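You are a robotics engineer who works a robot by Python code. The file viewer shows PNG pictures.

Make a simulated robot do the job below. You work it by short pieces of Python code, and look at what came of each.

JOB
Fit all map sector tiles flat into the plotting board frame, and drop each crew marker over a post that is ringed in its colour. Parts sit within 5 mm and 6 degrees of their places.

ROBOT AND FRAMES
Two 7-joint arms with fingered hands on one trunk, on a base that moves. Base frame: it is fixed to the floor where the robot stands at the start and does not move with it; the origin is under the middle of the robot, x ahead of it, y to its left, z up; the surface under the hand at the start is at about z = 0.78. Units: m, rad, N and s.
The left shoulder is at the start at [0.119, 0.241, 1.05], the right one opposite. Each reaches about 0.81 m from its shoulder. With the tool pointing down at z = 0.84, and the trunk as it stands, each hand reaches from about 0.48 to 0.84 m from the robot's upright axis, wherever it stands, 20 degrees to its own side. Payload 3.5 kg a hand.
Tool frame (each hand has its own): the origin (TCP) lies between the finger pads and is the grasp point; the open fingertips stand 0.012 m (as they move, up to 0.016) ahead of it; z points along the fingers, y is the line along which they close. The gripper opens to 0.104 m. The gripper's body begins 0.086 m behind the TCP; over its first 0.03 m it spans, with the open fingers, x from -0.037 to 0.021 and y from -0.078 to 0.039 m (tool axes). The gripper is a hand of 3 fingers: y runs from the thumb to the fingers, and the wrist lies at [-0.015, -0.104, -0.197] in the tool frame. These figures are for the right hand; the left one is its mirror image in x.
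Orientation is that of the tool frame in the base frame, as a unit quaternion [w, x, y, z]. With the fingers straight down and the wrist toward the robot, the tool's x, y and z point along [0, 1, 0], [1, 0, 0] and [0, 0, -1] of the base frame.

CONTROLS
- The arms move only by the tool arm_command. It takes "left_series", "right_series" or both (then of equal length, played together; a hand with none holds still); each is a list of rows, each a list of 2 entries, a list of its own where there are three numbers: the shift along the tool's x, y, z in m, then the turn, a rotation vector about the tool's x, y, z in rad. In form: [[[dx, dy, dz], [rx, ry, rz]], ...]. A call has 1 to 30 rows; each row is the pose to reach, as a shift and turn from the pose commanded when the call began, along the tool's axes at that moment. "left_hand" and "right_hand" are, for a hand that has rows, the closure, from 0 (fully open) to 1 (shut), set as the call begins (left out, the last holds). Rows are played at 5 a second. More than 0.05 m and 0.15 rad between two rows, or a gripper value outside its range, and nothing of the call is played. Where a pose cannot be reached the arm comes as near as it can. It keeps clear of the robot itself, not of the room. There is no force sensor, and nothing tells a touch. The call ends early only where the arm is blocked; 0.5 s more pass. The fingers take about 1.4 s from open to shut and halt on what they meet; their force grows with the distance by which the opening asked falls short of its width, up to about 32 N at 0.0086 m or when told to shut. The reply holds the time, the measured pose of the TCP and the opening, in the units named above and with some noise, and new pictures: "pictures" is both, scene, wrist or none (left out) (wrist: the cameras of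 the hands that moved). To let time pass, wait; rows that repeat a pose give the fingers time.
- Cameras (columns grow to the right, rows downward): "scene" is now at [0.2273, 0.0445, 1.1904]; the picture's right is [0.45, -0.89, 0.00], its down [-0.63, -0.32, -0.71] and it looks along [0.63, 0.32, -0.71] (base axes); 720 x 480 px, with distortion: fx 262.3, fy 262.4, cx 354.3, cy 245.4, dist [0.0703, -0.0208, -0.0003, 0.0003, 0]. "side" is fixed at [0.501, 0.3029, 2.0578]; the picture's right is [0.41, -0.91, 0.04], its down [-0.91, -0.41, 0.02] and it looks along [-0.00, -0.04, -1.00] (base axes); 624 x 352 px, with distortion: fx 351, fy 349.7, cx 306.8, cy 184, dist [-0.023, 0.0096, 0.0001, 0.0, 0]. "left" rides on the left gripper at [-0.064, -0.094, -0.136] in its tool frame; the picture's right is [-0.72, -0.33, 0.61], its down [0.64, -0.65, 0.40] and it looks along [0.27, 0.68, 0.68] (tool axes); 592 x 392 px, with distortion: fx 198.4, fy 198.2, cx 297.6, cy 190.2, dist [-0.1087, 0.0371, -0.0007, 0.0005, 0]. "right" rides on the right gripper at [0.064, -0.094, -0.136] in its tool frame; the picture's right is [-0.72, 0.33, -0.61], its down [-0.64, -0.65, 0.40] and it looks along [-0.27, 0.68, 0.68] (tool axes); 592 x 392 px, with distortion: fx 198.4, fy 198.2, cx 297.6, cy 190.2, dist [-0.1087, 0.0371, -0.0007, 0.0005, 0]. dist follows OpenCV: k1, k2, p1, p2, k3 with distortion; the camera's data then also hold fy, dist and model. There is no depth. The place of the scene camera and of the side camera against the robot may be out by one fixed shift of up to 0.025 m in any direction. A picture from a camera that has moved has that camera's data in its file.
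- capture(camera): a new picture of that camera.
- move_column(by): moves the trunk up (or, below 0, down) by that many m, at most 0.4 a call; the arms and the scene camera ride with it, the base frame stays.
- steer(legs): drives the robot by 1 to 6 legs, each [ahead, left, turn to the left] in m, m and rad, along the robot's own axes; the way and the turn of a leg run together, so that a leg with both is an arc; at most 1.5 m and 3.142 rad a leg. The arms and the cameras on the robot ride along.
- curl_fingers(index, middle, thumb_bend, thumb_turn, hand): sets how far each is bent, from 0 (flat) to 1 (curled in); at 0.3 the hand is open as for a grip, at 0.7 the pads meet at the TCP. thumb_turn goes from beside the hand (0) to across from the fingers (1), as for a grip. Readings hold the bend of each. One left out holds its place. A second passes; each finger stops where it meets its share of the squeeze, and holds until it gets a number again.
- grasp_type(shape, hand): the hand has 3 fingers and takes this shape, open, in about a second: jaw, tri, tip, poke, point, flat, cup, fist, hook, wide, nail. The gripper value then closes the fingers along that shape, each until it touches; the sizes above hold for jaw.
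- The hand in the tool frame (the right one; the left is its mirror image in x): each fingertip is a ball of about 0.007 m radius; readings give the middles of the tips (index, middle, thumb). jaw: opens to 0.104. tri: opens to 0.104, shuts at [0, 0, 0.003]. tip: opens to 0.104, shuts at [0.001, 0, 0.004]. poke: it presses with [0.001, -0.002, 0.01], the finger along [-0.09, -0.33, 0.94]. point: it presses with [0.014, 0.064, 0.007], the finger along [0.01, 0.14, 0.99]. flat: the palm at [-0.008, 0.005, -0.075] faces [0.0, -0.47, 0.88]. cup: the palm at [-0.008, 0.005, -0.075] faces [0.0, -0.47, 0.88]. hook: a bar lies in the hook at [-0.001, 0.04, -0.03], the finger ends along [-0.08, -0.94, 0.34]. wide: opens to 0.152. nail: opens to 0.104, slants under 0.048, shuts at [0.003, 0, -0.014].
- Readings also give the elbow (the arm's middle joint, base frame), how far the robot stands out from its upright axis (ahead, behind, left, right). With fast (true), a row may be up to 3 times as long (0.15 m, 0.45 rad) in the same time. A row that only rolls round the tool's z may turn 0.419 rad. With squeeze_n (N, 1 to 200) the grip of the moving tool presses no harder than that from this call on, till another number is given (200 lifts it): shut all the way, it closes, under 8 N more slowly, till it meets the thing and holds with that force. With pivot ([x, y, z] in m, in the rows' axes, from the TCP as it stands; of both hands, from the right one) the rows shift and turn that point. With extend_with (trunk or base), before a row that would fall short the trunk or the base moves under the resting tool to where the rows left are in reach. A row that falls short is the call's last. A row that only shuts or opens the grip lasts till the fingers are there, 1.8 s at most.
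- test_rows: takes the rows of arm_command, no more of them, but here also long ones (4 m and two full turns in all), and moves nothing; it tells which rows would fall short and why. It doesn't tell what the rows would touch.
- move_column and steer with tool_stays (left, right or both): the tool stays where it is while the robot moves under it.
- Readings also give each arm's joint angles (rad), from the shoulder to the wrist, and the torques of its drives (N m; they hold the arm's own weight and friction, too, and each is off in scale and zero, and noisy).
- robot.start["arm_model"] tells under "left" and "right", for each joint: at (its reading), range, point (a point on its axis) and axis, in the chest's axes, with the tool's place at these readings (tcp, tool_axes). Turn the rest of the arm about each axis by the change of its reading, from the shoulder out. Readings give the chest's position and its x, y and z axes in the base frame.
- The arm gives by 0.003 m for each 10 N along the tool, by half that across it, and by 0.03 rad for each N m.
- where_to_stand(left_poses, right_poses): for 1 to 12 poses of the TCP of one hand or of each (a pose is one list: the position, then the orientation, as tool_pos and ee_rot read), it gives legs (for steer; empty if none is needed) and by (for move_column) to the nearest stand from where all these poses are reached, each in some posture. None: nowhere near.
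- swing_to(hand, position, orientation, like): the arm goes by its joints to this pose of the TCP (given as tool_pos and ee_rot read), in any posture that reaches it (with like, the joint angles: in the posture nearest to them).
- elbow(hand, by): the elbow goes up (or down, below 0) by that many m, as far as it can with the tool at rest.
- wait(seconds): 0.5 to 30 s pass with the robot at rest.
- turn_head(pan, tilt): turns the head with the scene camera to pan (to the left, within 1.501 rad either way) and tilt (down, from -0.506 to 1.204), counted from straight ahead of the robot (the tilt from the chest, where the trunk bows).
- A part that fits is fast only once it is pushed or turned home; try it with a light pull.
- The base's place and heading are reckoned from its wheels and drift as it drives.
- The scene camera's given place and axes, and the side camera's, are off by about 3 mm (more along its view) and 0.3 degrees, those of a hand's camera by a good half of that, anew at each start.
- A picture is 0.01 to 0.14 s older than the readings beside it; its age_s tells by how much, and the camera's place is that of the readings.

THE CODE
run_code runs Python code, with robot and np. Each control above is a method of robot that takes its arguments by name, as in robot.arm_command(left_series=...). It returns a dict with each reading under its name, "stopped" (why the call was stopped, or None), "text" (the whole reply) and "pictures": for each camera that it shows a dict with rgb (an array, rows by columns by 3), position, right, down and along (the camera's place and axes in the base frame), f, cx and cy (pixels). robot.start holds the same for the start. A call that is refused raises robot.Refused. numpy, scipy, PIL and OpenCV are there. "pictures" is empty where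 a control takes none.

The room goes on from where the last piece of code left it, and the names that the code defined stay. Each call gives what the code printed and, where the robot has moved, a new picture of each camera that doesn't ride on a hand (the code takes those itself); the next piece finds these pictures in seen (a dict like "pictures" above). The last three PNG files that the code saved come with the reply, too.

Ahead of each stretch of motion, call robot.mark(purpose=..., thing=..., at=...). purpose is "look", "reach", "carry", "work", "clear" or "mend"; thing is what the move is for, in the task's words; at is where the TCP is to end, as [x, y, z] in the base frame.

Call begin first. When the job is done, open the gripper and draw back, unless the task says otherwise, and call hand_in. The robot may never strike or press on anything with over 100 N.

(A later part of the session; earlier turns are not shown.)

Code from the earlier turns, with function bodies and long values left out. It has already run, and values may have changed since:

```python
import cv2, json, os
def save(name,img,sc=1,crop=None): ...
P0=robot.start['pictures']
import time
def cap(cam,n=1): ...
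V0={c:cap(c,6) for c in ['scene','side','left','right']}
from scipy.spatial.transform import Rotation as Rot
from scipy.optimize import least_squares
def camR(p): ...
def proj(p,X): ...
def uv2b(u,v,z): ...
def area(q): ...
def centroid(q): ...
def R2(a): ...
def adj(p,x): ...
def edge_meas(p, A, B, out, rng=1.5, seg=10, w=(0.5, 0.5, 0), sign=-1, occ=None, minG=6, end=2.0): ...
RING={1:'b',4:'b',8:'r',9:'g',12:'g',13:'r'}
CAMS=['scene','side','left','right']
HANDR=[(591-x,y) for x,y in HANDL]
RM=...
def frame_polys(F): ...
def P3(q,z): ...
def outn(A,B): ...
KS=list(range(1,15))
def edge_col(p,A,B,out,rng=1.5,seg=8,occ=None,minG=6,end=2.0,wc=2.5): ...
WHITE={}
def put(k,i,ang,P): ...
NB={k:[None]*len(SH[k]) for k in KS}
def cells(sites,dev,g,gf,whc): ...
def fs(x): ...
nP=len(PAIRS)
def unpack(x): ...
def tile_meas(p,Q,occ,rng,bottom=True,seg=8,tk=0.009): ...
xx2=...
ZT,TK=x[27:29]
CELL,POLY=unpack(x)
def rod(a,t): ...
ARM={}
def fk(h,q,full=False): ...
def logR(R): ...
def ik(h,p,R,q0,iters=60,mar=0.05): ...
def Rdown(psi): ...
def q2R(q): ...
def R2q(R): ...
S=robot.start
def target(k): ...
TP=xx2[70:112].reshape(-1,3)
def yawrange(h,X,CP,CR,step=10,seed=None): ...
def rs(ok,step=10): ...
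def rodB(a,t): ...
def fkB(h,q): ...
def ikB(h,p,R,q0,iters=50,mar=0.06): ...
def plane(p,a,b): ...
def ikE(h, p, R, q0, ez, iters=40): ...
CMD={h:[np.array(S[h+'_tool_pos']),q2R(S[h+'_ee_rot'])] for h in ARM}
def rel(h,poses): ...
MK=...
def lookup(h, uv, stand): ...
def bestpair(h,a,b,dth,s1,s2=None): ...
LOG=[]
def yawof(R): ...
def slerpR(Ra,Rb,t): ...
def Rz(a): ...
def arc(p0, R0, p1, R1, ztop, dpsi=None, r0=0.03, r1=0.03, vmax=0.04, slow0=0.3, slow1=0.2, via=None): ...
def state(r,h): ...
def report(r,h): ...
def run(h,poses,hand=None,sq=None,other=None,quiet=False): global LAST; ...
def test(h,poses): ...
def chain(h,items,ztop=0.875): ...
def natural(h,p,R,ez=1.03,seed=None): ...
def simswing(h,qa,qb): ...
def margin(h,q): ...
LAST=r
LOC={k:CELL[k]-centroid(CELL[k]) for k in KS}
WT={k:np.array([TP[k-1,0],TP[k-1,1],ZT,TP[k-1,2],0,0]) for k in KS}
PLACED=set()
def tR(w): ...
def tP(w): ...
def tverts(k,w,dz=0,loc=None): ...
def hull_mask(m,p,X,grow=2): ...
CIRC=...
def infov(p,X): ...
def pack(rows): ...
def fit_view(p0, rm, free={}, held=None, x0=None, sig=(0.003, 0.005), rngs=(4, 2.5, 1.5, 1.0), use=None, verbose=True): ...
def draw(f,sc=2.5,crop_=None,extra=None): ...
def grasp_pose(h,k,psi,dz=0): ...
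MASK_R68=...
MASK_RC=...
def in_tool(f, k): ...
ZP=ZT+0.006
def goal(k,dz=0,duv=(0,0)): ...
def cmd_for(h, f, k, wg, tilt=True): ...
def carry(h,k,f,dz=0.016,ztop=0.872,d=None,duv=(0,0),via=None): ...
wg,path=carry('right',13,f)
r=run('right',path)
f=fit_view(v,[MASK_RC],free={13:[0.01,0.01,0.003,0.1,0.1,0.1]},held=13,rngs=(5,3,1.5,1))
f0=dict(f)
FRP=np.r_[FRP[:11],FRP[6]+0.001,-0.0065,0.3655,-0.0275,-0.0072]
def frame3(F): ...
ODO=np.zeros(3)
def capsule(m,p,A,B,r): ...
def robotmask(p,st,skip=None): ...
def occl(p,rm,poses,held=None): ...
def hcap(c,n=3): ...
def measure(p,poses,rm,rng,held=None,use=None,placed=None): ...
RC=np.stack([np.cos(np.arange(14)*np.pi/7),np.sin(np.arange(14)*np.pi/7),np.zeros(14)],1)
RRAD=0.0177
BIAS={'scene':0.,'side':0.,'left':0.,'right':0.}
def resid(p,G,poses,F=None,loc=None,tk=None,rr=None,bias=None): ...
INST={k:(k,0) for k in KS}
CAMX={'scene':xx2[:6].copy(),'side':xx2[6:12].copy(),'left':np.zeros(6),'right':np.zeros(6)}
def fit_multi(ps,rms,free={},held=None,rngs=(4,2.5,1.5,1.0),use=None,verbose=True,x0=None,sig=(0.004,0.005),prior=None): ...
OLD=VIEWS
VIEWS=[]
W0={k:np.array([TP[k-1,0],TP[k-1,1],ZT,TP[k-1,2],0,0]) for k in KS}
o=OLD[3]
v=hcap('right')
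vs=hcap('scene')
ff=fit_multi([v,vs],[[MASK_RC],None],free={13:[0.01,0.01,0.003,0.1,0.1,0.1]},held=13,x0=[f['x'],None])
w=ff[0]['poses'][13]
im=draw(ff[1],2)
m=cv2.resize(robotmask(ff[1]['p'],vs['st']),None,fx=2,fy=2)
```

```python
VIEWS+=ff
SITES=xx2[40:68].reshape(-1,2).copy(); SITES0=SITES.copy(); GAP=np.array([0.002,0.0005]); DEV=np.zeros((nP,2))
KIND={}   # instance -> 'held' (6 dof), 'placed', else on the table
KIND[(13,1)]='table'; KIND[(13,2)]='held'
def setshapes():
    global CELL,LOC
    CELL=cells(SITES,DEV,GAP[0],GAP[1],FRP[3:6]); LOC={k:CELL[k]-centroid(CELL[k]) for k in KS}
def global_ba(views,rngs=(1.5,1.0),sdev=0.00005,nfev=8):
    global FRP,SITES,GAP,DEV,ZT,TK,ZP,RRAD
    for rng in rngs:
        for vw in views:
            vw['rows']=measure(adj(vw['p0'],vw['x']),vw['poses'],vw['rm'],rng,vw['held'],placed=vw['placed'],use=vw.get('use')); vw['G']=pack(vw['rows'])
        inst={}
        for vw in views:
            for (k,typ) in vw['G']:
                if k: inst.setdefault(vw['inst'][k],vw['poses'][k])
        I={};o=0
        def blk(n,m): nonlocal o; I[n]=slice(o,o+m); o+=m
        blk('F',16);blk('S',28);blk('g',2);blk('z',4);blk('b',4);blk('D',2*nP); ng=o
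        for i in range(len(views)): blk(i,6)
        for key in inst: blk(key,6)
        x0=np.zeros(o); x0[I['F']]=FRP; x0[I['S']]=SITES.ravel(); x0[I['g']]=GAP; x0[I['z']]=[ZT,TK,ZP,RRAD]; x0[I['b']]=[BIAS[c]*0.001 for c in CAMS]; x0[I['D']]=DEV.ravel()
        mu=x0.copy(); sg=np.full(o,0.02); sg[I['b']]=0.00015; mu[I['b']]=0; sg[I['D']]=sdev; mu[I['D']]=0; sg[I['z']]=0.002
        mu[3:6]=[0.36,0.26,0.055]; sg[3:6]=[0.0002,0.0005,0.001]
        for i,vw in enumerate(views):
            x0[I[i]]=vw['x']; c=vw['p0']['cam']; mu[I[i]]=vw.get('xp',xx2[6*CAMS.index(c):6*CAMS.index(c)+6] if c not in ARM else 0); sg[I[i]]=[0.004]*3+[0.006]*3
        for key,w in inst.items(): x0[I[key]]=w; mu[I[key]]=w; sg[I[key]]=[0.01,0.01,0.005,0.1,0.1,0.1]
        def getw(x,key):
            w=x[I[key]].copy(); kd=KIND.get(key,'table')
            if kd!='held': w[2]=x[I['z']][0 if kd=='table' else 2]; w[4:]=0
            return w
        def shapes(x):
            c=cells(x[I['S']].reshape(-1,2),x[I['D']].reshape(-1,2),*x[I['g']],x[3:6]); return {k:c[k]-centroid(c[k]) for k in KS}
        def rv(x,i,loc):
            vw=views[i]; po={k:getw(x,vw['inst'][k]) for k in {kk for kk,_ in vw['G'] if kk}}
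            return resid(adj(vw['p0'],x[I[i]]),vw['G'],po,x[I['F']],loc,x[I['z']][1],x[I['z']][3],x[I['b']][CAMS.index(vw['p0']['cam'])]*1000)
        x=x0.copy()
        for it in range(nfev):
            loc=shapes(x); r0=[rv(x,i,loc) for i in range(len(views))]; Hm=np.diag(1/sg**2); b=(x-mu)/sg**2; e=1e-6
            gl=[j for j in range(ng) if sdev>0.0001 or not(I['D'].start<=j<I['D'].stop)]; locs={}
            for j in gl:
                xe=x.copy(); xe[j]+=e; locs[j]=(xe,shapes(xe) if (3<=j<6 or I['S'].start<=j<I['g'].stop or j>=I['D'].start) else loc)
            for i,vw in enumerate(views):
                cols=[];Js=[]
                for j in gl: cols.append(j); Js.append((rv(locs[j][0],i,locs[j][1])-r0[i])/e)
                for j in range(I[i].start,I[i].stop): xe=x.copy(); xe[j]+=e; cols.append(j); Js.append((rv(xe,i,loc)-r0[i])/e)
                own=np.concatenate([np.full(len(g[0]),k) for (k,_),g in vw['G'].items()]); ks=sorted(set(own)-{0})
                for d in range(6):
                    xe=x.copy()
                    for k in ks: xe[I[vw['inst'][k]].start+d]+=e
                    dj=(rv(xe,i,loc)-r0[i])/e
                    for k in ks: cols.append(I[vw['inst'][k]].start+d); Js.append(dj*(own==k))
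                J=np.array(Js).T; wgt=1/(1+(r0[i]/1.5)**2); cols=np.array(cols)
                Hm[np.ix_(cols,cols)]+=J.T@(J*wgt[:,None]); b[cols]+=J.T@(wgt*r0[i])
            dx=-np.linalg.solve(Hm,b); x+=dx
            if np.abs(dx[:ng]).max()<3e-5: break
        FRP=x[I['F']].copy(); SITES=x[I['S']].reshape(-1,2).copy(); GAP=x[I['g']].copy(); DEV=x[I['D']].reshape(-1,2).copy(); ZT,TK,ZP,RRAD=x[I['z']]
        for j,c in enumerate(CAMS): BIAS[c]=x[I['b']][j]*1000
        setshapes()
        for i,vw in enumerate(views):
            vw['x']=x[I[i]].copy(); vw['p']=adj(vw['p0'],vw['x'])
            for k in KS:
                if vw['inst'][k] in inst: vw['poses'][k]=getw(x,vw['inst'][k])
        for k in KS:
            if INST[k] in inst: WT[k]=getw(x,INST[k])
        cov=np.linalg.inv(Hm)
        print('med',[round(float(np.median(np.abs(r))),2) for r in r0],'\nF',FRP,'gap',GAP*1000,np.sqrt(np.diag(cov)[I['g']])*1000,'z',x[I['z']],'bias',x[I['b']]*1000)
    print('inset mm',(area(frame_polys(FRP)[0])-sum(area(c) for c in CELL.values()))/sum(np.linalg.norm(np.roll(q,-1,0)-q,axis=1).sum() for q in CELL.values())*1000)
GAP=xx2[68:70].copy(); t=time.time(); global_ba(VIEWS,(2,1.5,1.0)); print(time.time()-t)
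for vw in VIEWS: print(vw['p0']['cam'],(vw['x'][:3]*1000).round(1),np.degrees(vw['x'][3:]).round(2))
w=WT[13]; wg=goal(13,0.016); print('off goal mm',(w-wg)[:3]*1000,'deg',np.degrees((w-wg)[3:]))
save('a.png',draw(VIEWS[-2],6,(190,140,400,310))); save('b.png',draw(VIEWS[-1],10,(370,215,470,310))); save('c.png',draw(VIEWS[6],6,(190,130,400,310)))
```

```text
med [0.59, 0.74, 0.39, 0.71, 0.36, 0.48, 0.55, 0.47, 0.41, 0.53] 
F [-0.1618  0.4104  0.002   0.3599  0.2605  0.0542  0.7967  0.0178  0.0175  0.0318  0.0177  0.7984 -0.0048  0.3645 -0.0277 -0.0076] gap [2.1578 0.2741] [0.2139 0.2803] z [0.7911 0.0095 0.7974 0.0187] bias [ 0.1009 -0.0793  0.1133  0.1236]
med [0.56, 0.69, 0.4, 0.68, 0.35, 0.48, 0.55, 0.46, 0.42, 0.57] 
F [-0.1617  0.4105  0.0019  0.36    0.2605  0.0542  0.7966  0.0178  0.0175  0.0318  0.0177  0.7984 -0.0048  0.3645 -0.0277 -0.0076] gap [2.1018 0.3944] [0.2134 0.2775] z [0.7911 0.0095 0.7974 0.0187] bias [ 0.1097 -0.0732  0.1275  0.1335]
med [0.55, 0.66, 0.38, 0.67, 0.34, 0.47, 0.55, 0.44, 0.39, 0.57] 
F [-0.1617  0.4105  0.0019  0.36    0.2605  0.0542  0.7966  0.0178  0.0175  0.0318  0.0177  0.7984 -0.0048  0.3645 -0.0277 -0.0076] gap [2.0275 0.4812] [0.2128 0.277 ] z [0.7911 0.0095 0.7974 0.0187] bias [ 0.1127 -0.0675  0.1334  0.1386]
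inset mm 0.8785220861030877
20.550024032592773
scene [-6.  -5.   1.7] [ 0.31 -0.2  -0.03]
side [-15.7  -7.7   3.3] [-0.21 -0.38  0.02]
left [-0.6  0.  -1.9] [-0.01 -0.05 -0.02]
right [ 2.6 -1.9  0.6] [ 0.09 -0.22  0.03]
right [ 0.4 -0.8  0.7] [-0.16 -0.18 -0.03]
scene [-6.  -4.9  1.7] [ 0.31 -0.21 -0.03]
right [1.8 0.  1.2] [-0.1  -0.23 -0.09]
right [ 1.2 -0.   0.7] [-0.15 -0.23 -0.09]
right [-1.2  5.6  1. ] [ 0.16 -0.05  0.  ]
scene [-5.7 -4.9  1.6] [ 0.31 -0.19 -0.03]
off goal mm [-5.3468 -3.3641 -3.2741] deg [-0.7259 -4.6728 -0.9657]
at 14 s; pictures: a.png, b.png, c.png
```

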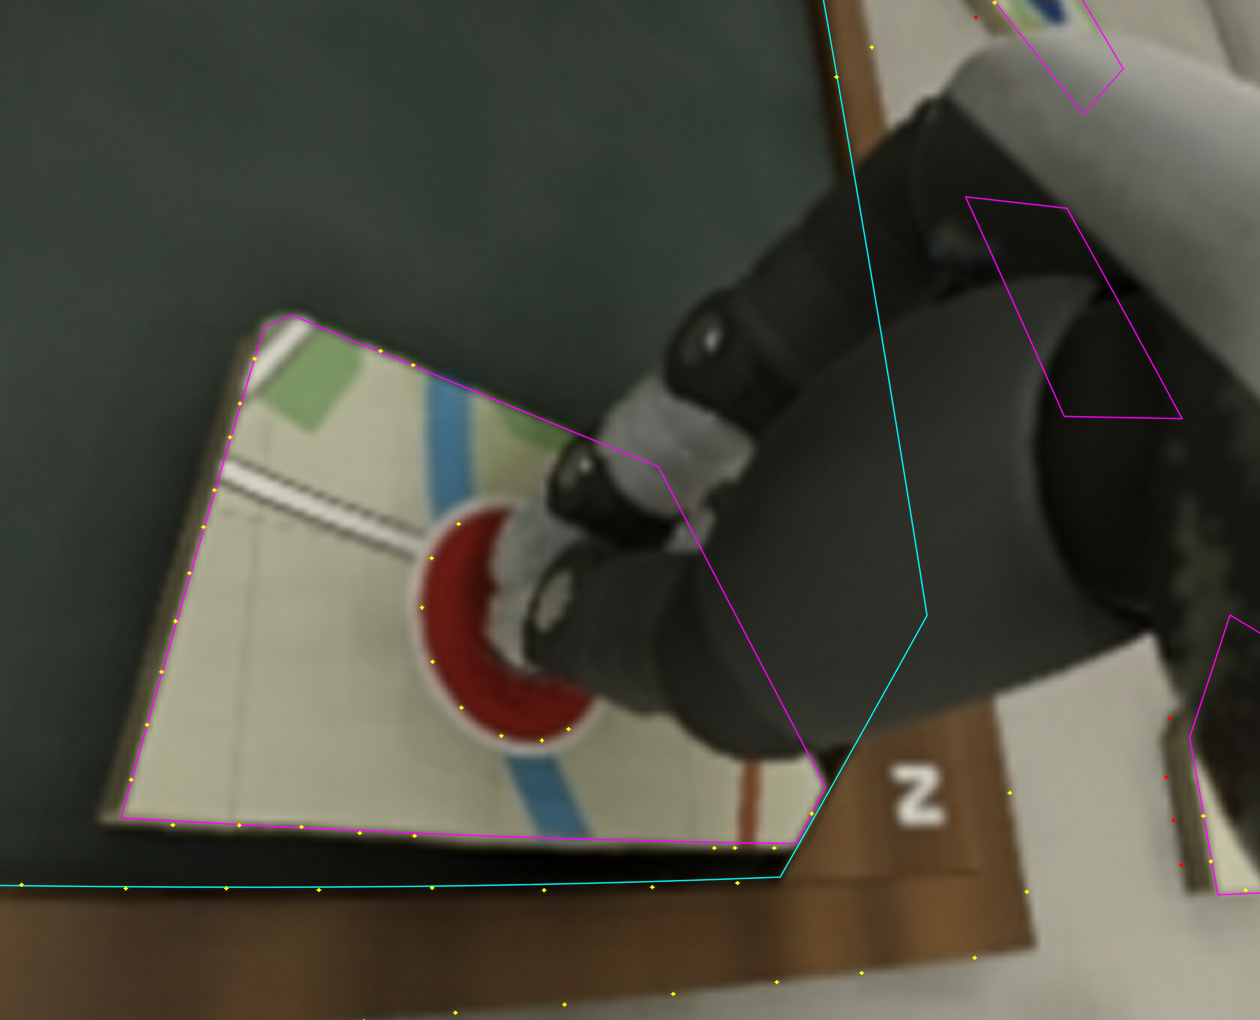

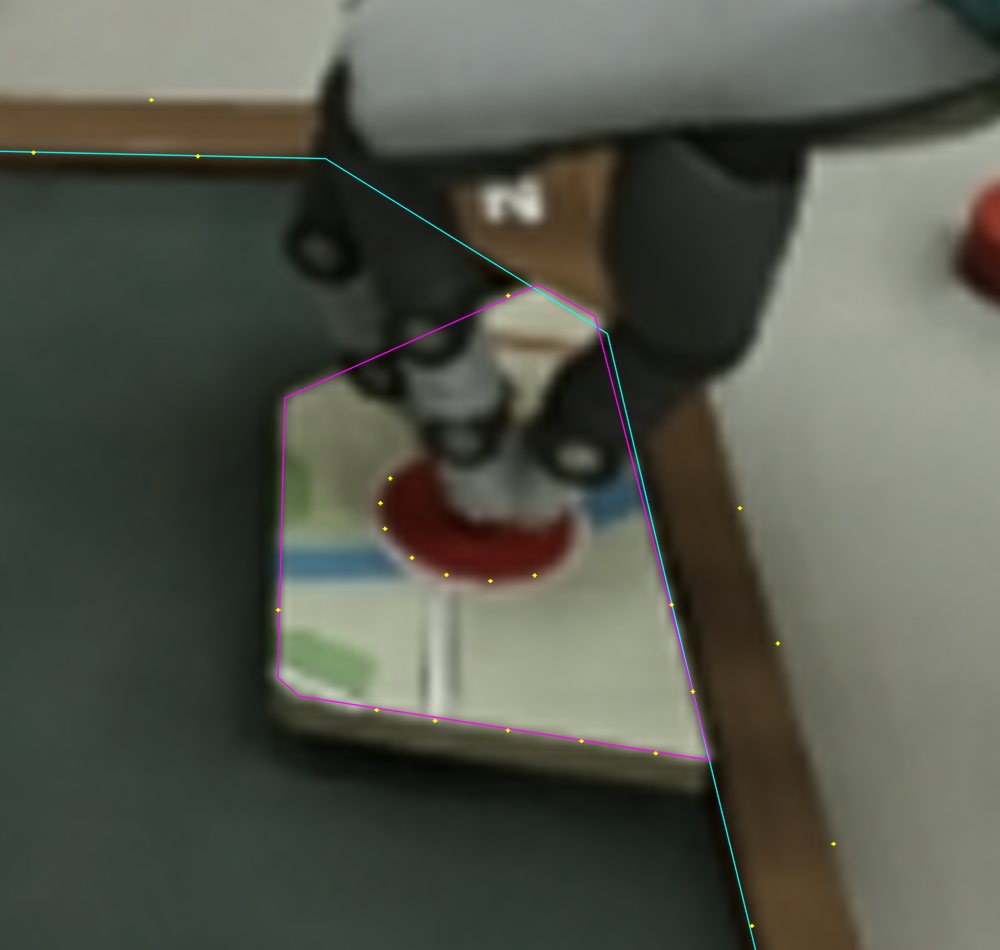

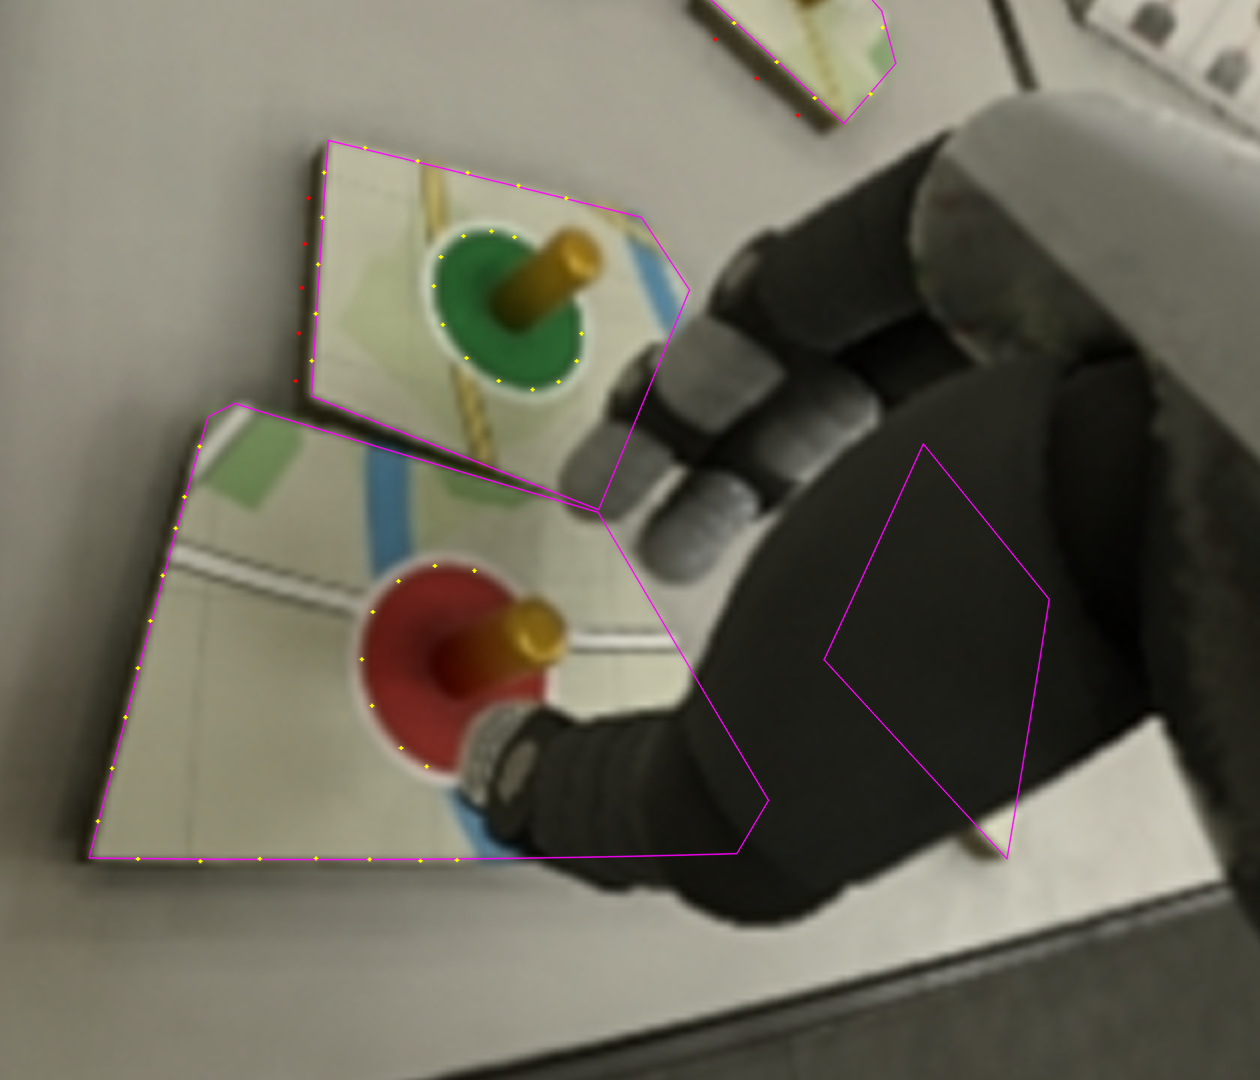

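```python
def line(p0,R0,p1,R1,n):
    t=(np.arange(1,n+1))/n; t=t*t*(3-2*t) if n>2 else t
    return [(p0+(p1-p0)*s,slerpR(R0,R1,s)) for s in t]
def through(h,wps,ns):
    p,R=CMD[h]; out=[]
    for (p1,R1),n in zip(wps,ns): out+=[(p+(p1-p)*s,slerpR(R,R1,s)) for s in np.arange(1,n+1)/n]; p,R=p1,R1
    return out
MASKS={'right':{'c':[MASK_RC],'o':[MASK_R68],'w':[HANDR]}}
MASKS['left']={k:[[(595-x,y) for x,y in v[0]]+[] ] for k,v in MASKS['right'].items()}
nI=[10]
def look_held(h,k,wexp=None,free=(0.006,0.006,0.003,0.08,0.08,0.08),rngs=(4,2.5,1.5,1.0),kind='held',mask='c',more={},show=True):
    if wexp is not None: WT[k]=wexp.copy()
    nI[0]+=1; INST[k]=(k,nI[0]); KIND[INST[k]]=kind
    v=hcap(h); vs=hcap('scene')
    fr={k:list(free)}; fr.update(more)
    ff=fit_multi([v,vs],[MASKS[h][mask],None],free=fr,held=k,rngs=rngs,x0=[CAMX[h],None])
    for kk in fr: WT[kk]=ff[0]['poses'][kk]
    CAMX[h]=ff[0]['x'].copy(); CAMX['scene']=ff[1]['x'].copy(); d=WT[k]-goal(k); d[3]=(d[3]+np.pi)%(2*np.pi)-np.pi
    print('tile',k,'from place mm',(d[:3]*1000).round(2),'deg',np.degrees(d[3:]).round(2),'sd',(ff[0]['sd'][:6]*[1e3,1e3,1e3,57,57,57]).round(2),'in tool',(in_tool(ff[0],k)[0]*1000).round(1))
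    if show:
        c=proj(ff[1]['p'],tP(WT[k])).astype(int); a=draw(ff[0],4,(190,140,410,320)); b=draw(ff[1],8,(max(0,c[0]-50),max(0,c[1]-45),max(0,c[0]-50)+100,max(0,c[1]-45)+90))
        save('a.png',np.hstack([a,b]) if a.shape[0]==b.shape[0] else a)
    return ff
f=VIEWS[-2]; CAMX['right']=f['x'].copy(); CAMX['scene']=VIEWS[-1]['x'].copy()
w1=goal(13,0.013,(-0.002,-0.0015)); w2=goal(13,0.004,(-0.002,-0.0015))
path=through('right',[cmd_for('right',f,13,w1),cmd_for('right',f,13,w2)],[3,2])
r=run('right',path); ff=look_held('right',13,w2); print(r['right_fingertips'])
```

```text
right t 15.6 stop None err mm [ 1.5 -0.5 -0.6] deg [-0.09 -0.14 -0.08] gap 0.0 elbow [0.4149, -0.2713, 0.9987] q [1.663, 0.19, -1.4, 1.309, 1.62, -0.995, -0.513] chest [0.0992, 0.0004, 1.0567]
right n 153 held 29 med 0.48 cam mm [-1.2  5.9  1.5] deg [ 0.11 -0.15 -0.09]
scene n 329 held 15 med 0.54 cam mm [-5.9 -4.9  1.7] deg [ 0.31 -0.2  -0.02]
tile 13 from place mm [-0.77  0.76  6.09] deg [-2.13  3.57 -0.82] sd [0.06 0.11 0.15 0.06 0.17 0.21] in tool [-2.3 -6.5 22.3]
[[0.0061, -0.0045, 0.003], [-0.0113, 0.0084, 0.0045], [0.0008, -0.0097, 0.0043]]
at 16 s; pictures: scene, side, a.png
```

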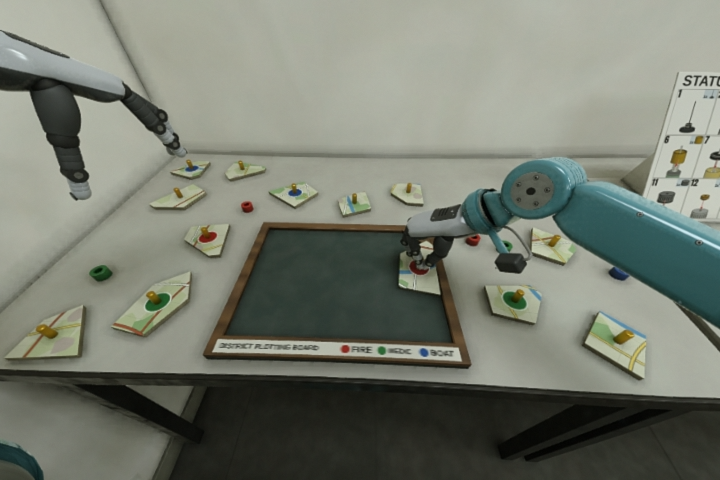

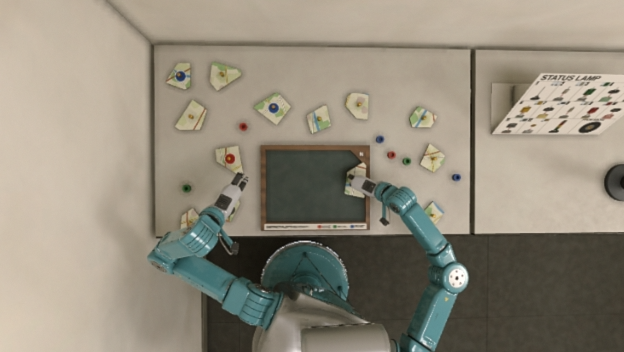

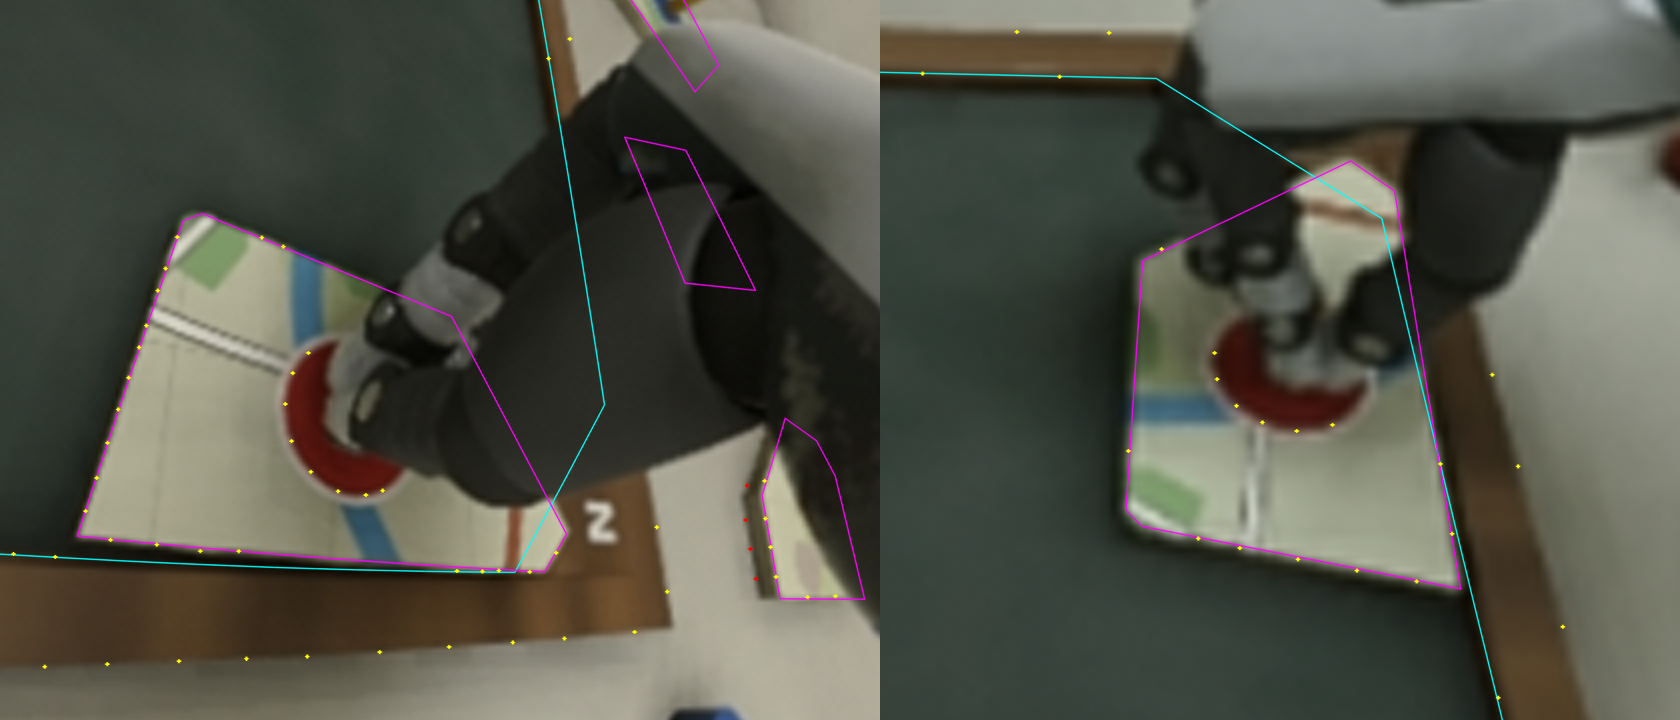

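```python
f=ff[0]; VIEWS+=ff
w1=goal(13,0.0055,(-0.003,-0.003)); w2=goal(13,0.001,(-0.003,-0.003))
robot.mark(purpose='carry',thing='map sector tile 13',at=[float(x) for x in cmd_for('right',f,13,goal(13))[0]])
r=run('right',through('right',[cmd_for('right',f,13,w1),cmd_for('right',f,13,w2)],[2,2])); ff=look_held('right',13,w2); print(r['right_fingertips'])
```

```text
right t 16.7 stop None err mm [-0.6 -0.5  1.4] deg [ 0.16  0.03 -0.41] gap 0.0 elbow [0.4144, -0.2596, 0.9963] q [1.653, 0.154, -1.381, 1.23, 1.686, -1.059, -0.583] chest [0.099, 0.0005, 1.0568]
right n 146 held 30 med 0.41 cam mm [-1.8  6.3  0.4] deg [ 0.16 -0.03 -0.1 ]
scene n 330 held 16 med 0.61 cam mm [-5.9 -5.   1.7] deg [ 0.31 -0.2  -0.03]
tile 13 from place mm [-4.09 -4.5   2.12] deg [-0.4  -0.14  0.29] sd [0.08 0.1  0.15 0.07 0.17 0.21] in tool [-3.5 -6.8 22. ]
[[0.0061, -0.0045, 0.003], [-0.0113, 0.0084, 0.0045], [0.0008, -0.0097, 0.0043]]
at 17 s; pictures: scene, side, a.png
```

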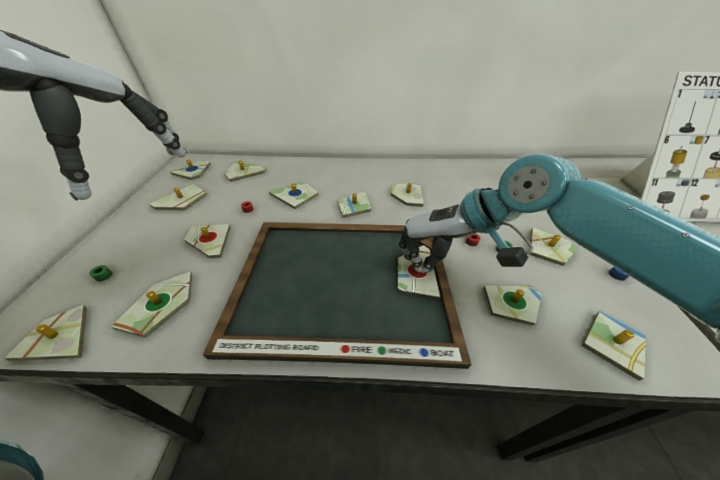

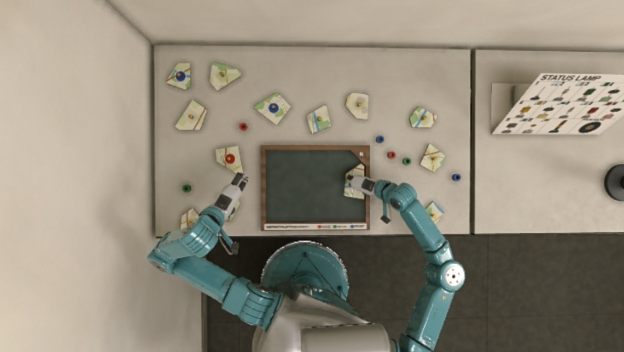

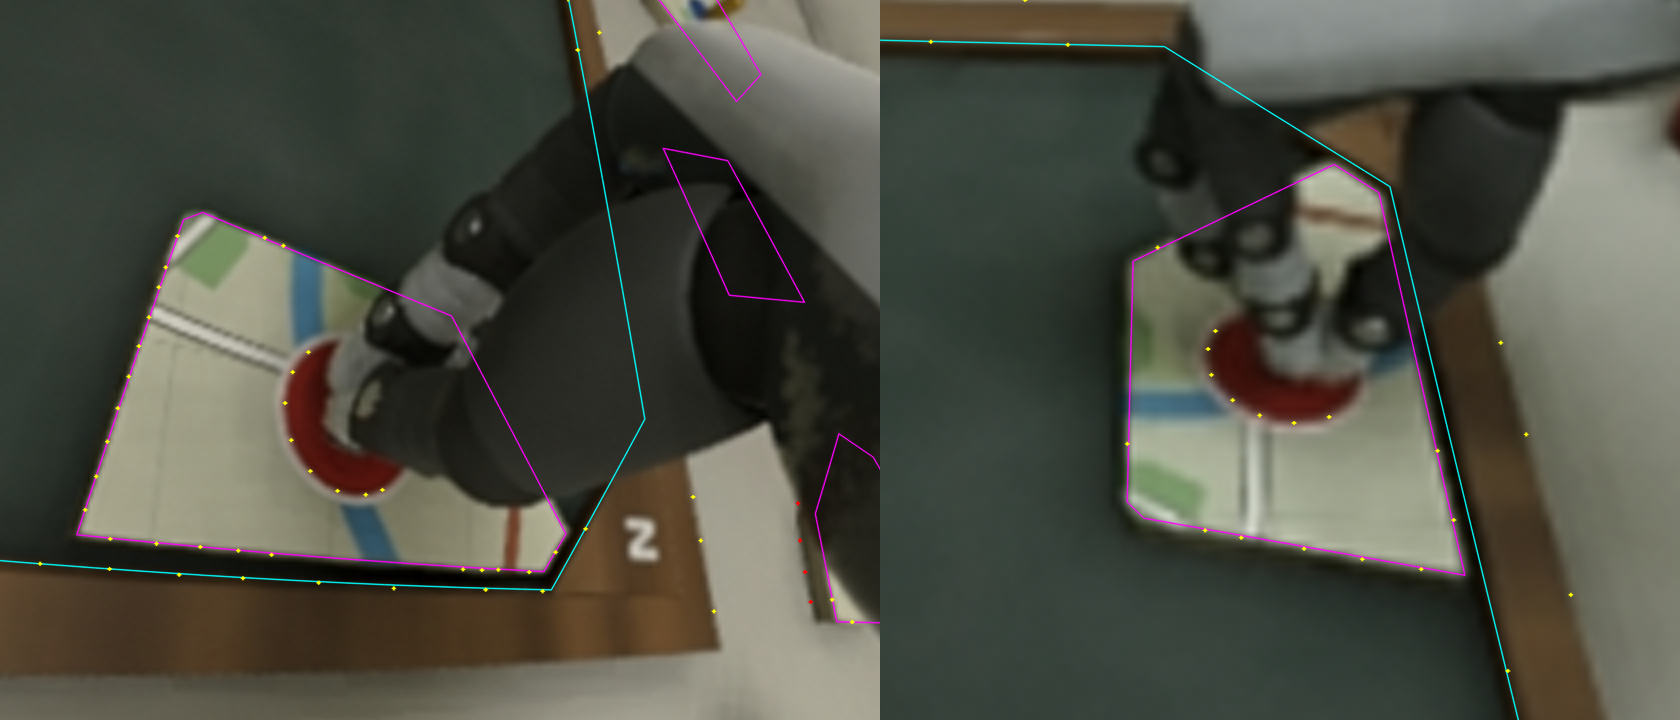

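```python
VIEWS+=ff
ps_=[robot.capture(camera='right')['pictures']['right'] for i in range(5)]
print(np.array([p['position'] for p in ps_])); print(np.array([p['along'] for p in ps_]))
for vw in VIEWS:
    p=vw['p0']
    if 'tool' in p: pt,Rt=p['tool']; print(p['cam'],(Rt.T@(p['position']-pt)*1000).round(1),(Rt.T@camR(p).T).round(4).ravel())
for h in ARM:
    p=P0[h]; pt,Rt=state(S,h); print(h,(Rt.T@(p['position']-pt)*1000).round(1),(Rt.T@camR(p).T).round(4).ravel())
for h,c,r in LOG:
    q=np.array(r[h+'_joint angles']); p,R=fk(h,q); p=np.array(r['chest position'])+np.array(r['chest axes']).T@p
    print(((np.array(r[h+'_tool_pos'])-c[0])*1000).round(1),((p-c[0])*1000).round(1),r[h+'_joint torques'])
```

```text
[[ 0.5005 -0.0187  0.9524]
 [ 0.5005 -0.0187  0.9524]
 [ 0.5005 -0.0187  0.9524]
 [ 0.5005 -0.0187  0.9524]
 [ 0.5005 -0.0187  0.9524]]
[[ 0.2855  0.7041 -0.6501]
 [ 0.2855  0.7041 -0.6501]
 [ 0.2855  0.7041 -0.6501]
 [ 0.2855  0.7041 -0.6501]
 [ 0.2855  0.7041 -0.6501]]
right [  65.   -93.7 -135.2] [-0.7198 -0.6399 -0.269   0.3253 -0.6533  0.6836 -0.6132  0.4046  0.6784]
right [  64.   -95.  -135.7] [-0.7184 -0.6415 -0.269   0.3265 -0.6524  0.6839 -0.6142  0.4035  0.6782]
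right [  63.6  -94.1 -136.4] [-0.7192 -0.6412 -0.2677  0.3265 -0.6519  0.6844 -0.6134  0.4048  0.6782]
right [  63.7  -94.2 -135.1] [-0.7187 -0.641  -0.2694  0.3257 -0.6526  0.6841 -0.6144  0.4039  0.6778]
right [  65.7  -94.5 -135. ] [-0.7194 -0.6418 -0.2656  0.3265 -0.65    0.6862 -0.6131  0.4069  0.6771]
right [  64.8  -94.4 -135.4] [-0.7173 -0.6434 -0.2675  0.3287 -0.651   0.6842 -0.6144  0.4028  0.6785]
left [ -63.1  -94.6 -136. ] [-0.72    0.6384  0.2723 -0.3219 -0.6547  0.6839  0.6149  0.4047  0.6768]
right [  63.3  -96.2 -134.4] [-0.719  -0.6407 -0.2693  0.3261 -0.6532  0.6834 -0.6138  0.4035  0.6786]
[-0.7 -1.1 -1.5] [-0.6  1.6 -1.1] [10.96, -0.66, 6.53, 0.21, -0.51, -0.07, 0.08]
[-0.6  0.9 -0.9] [-0.6  2.4 -0.9] [11.29, 0.38, 6.25, 0.46, -0.5, 0.0, 0.07]
[-1.1  0.2 -0.9] [0.  1.3 0. ] [11.47, -0.64, 5.83, 0.9, -0.1, -0.09, 0.01]
[-1.9  0.  -1.6] [-2.   1.2 -2.2] [14.0, -0.64, 6.45, 0.68, 0.63, 0.54, 0.05]
[ 1.5 -0.5 -0.6] [-0.2  0.5 -1. ] [14.58, -1.23, 6.96, 1.33, 0.35, 0.51, 0.09]
[-0.6 -0.5  1.4] [-1.8  0.6 -0.1] [13.65, -1.2, 6.19, 0.77, 0.28, 0.37, -0.01]
at 17 s; pictures: none, as the robot has not moved
```

```python
MOUNT={'right':(np.array([0.0642,-0.0944,-0.1356]),np.array([[-0.7188,-0.6415,-0.2682],[0.3264,-0.652,0.6843],[-0.6138,0.4043,0.678]]))}
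u_,s_,vt_=np.linalg.svd(MOUNT['right'][1]); MOUNT['right']=(MOUNT['right'][0],u_@vt_)
MOUNT['left']=(MOUNT['right'][0]*[-1,1,1],np.diag([-1,1,1.])@MOUNT['right'][1]@np.diag([-1,1,1.]))
def tool_of(p):
    t,M=MOUNT[p['cam']]; Rw=camR(p).T@M.T; return p['position']-Rw@t,Rw
def in_tool(f,k):
    pw,Rw=tool_of(f['p']); w=f['poses'][k]; return Rw.T@(tP(w)-pw),Rw.T@tR(w),pw,Rw
for vw in VIEWS[7::1]:
    if vw['p0']['cam']=='right': a=in_tool(vw,13); print((a[0]*1000).round(2),np.degrees(Rot.from_matrix(a[1]).as_euler('xyz')).round(2))
f=ff[0]; w2=goal(13,-0.0003)
r=run('right',through('right',[cmd_for('right',f,13,w2)],[2])); ff=look_held('right',13,w2); print(r['right_fingertips'])
print('tool err raw cam',(tool_of(ff[0]['p0'])[0]-CMD['right'][0])*1000,'vis',(tool_of(ff[0]['p'])[0]-CMD['right'][0])*1000)
```

```text
[-4.78 -5.33 21.35] [ 179.88    0.05 -118.41]
[-2.9  -7.06 22.37] [ 175.25    1.28 -117.68]
[-4.27 -6.89 21.79] [ 178.74    1.92 -115.44]
[-4.13 -6.8  21.77] [ 178.66    1.79 -115.37]
right t 17.3 stop None err mm [-1.7  1.5  3. ] deg [ 0.02  0.03 -0.01] gap 0.0 elbow [0.4191, -0.2555, 0.9975] q [1.653, 0.141, -1.374, 1.192, 1.696, -1.073, -0.623] chest [0.0986, 0.0005, 1.0568]
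right n 136 held 28 med 0.46 cam mm [-1.5  5.4  2. ] deg [ 0.21  0.05 -0.11]
scene n 328 held 16 med 0.53 cam mm [-5.9 -4.9  1.7] deg [ 0.31 -0.2  -0.02]
tile 13 from place mm [-0.89 -0.32  2.08] deg [-0.43 -0.22  0.39] sd [0.08 0.11 0.16 0.07 0.19 0.21] in tool [-3.8 -6.5 21.2]
[[0.0061, -0.0045, 0.003], [-0.0113, 0.0084, 0.0045], [-0.0002, -0.0096, 0.004]]
tool err raw cam [-1.6705  0.81    1.2846] vis [-3.1381  6.5232  3.6179]
at 17 s; pictures: scene, side, a.png
```

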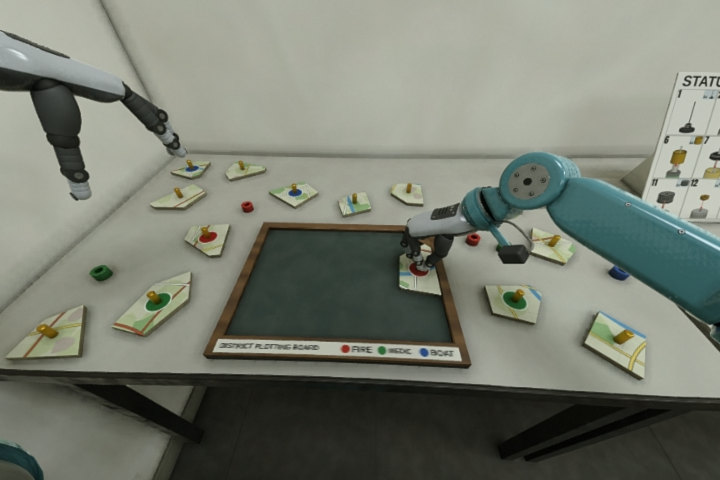

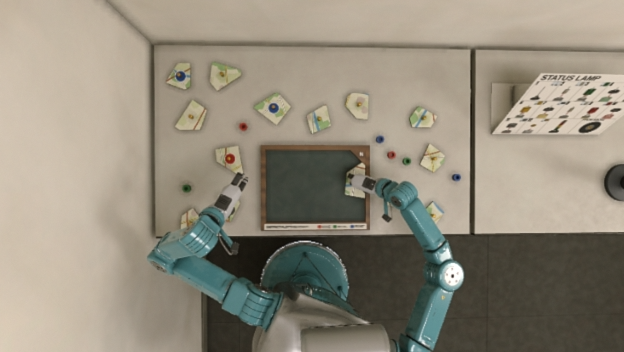

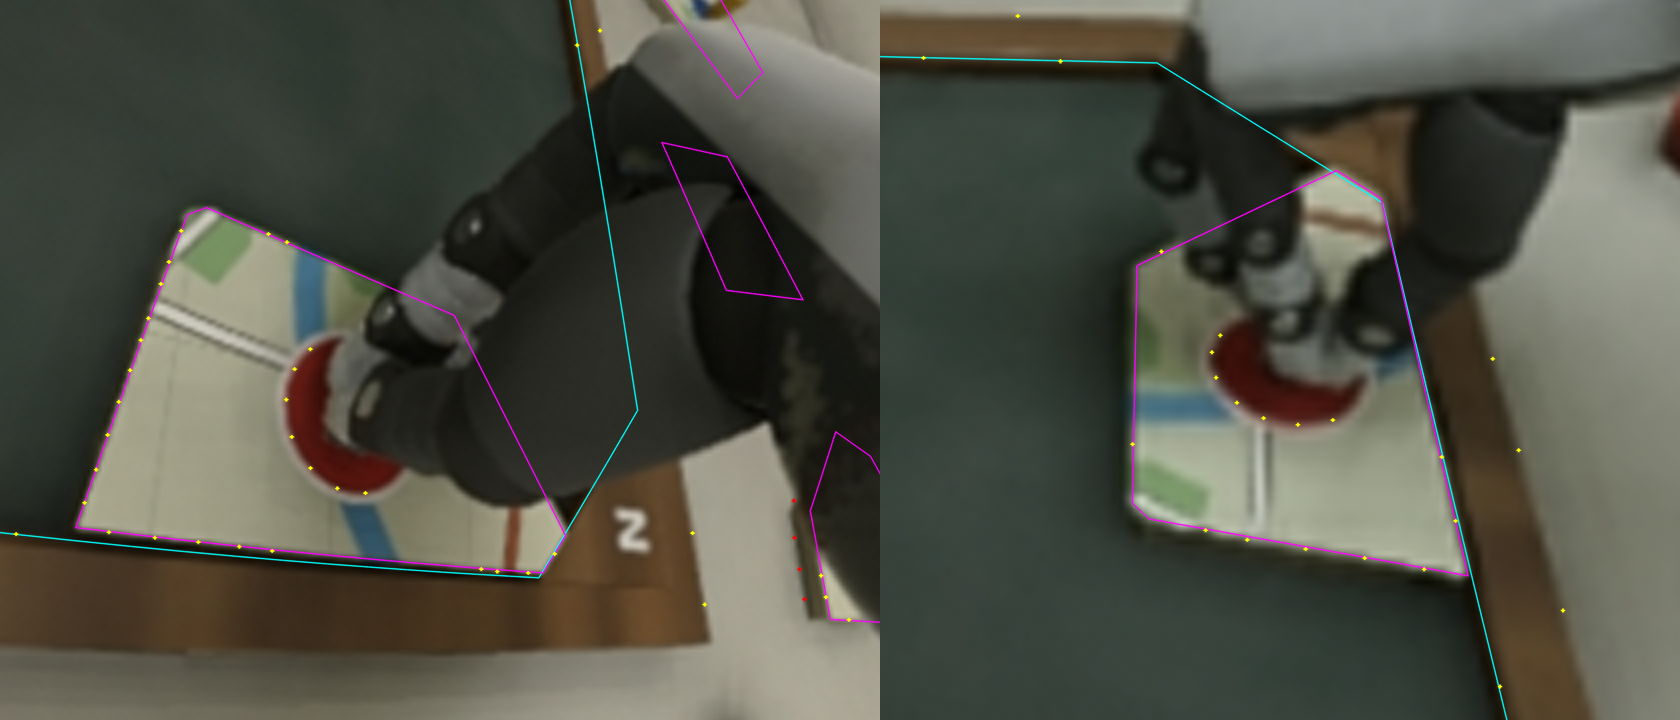

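```python
VIEWS+=ff; ZP=0.7995; f=ff[0]
wg=goal(13,0.0015); wg[4:]=f['poses'][13][4:]
r=run('right',through('right',[cmd_for('right',f,13,wg)],[1])); ff=look_held('right',13,goal(13))
```

```text
right t 17.9 stop None err mm [-1.  -0.   0.6] deg [ 0.01 -0.09  0.01] gap 0.0 elbow [0.4191, -0.2555, 0.9975] q [1.653, 0.141, -1.368, 1.185, 1.702, -1.082, -0.641] chest [0.0988, 0.0006, 1.0567]
right n 140 held 30 med 0.45 cam mm [-1.   5.3  0.9] deg [ 0.11 -0.06 -0.08]
scene n 331 held 16 med 0.58 cam mm [-5.9 -4.9  1.6] deg [ 0.31 -0.2  -0.02]
tile 13 from place mm [ 0.39 -0.19 -0.14] deg [ 0.11 -0.07  0.59] sd [0.08 0.11 0.16 0.06 0.17 0.2 ] in tool [-3.9 -6.3 21.4]
at 18 s; pictures: scene, side, a.png
```

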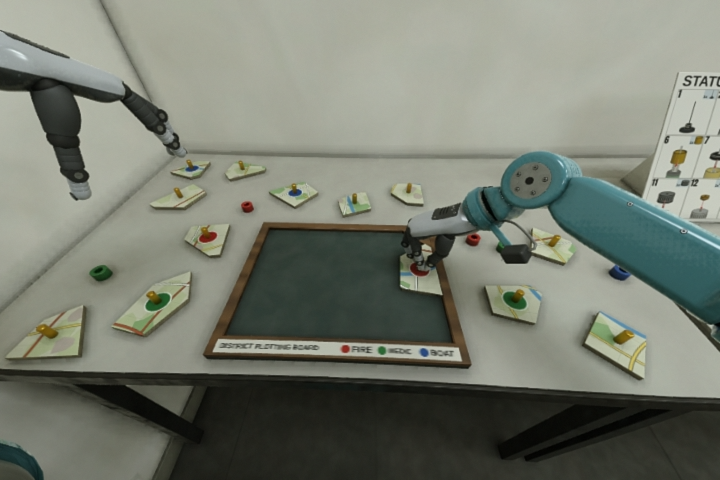

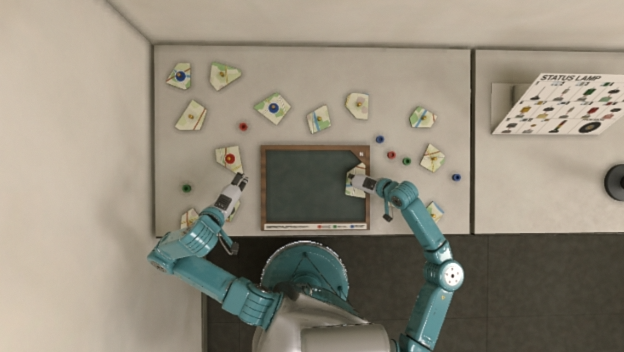

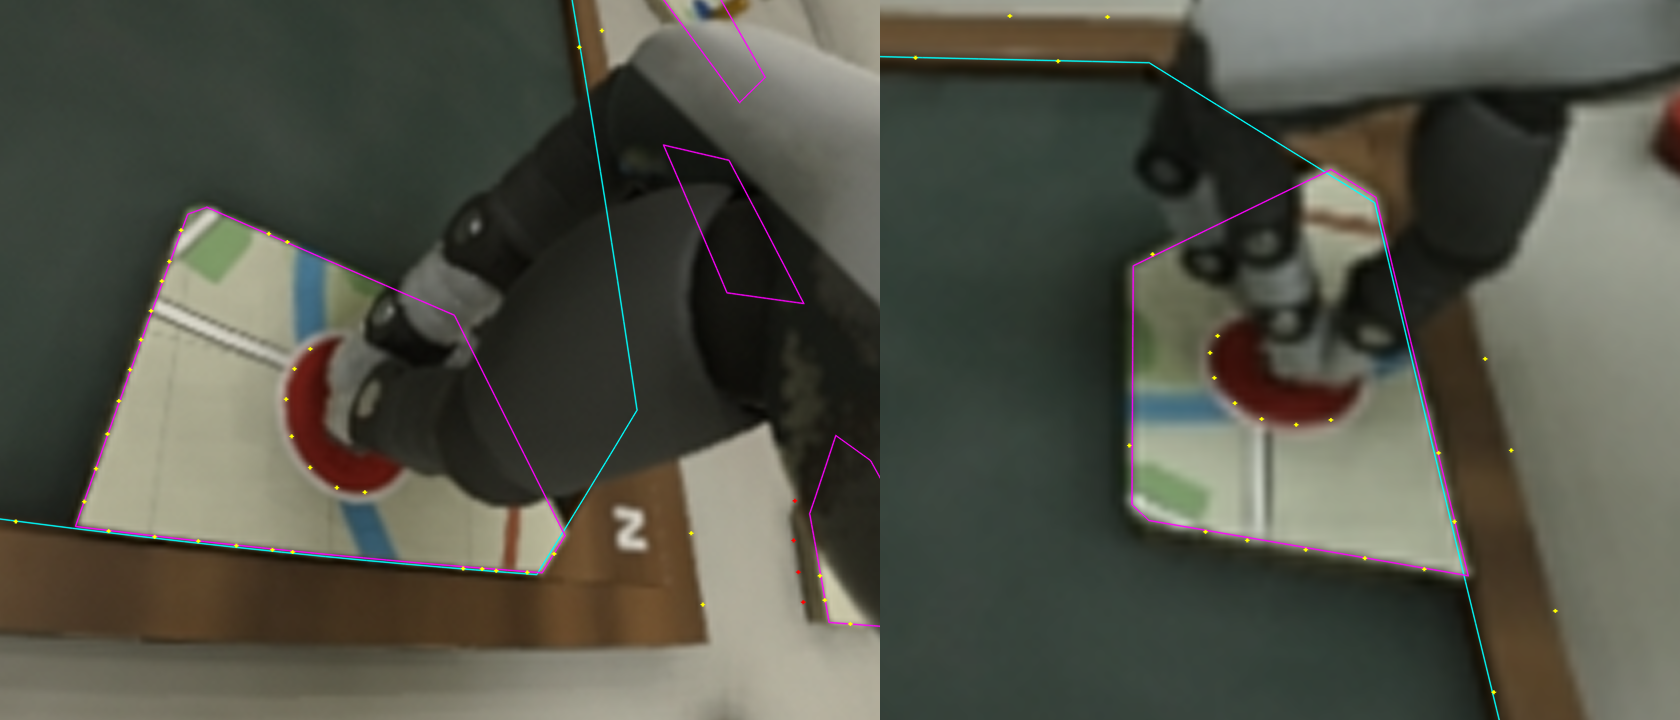

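```python
VIEWS+=ff
pPark=np.array([0.52,-0.20,0.93])
robot.mark(purpose='clear',thing='map sector tile 13',at=[float(x) for x in pPark])
r=run('right',[tuple(CMD['right'])],hand=0.68)
PLACED.add(13); ff=look_held('right',13,kind='placed',mask='o',free=(0.003,0.003,0.0003,0.03,0.002,0.002)); VIEWS+=ff
r=run('right',arc(*CMD['right'],pPark,Rdown(np.radians(0)),0.93,r0=0.07))
vs=hcap('scene'); f1=fit_multi([vs],[None],free={13:(0.003,0.003,0.0001,0.03,0.0001,0.0001)},rngs=(2,1.5))[0]; d=f1['poses'][13]-goal(13); print(d[:3]*1000,np.degrees(d[3])); VIEWS.append(f1)
```

```text
right t 19.3 stop None err mm [-0.5 -0.8 -0. ] deg [ 0.01 -0.09  0.13] gap 0.0358 elbow [0.4153, -0.2573, 0.9964] q [1.651, 0.143, -1.368, 1.183, 1.702, -1.082, -0.642] chest [0.0992, 0.0005, 1.0567]
right n 122 held 22 med 0.45 cam mm [-0.1  4.7  1.2] deg [0.13 0.05 0.03]
scene n 328 held 14 med 0.59 cam mm [-6.  -4.9  1.7] deg [ 0.31 -0.21 -0.03]
tile 13 from place mm [-2.2   1.75 -0.03] deg [-0.44 -0.01  0.53] sd [0.1  0.1  0.15 0.09 0.12 0.12] in tool [-3.2 -1.7 20.6]
right t 23.1 stop None err mm [0.3 0.  0.3] deg [0.24 0.24 0.  ] gap 0.0357 elbow [0.3121, -0.4704, 1.0833] q [1.984, 0.962, -1.447, 2.224, 1.166, -1.508, 1.258] chest [0.099, 0.0, 1.0587]
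scene n 367 held 0 med 0.6 cam mm [-5.8 -5.   1.7] deg [ 0.31 -0.2  -0.02]
[-2.2618  1.7015 -0.0027] -0.3327302243138187
at 23 s; pictures: scene, side, a.png
```

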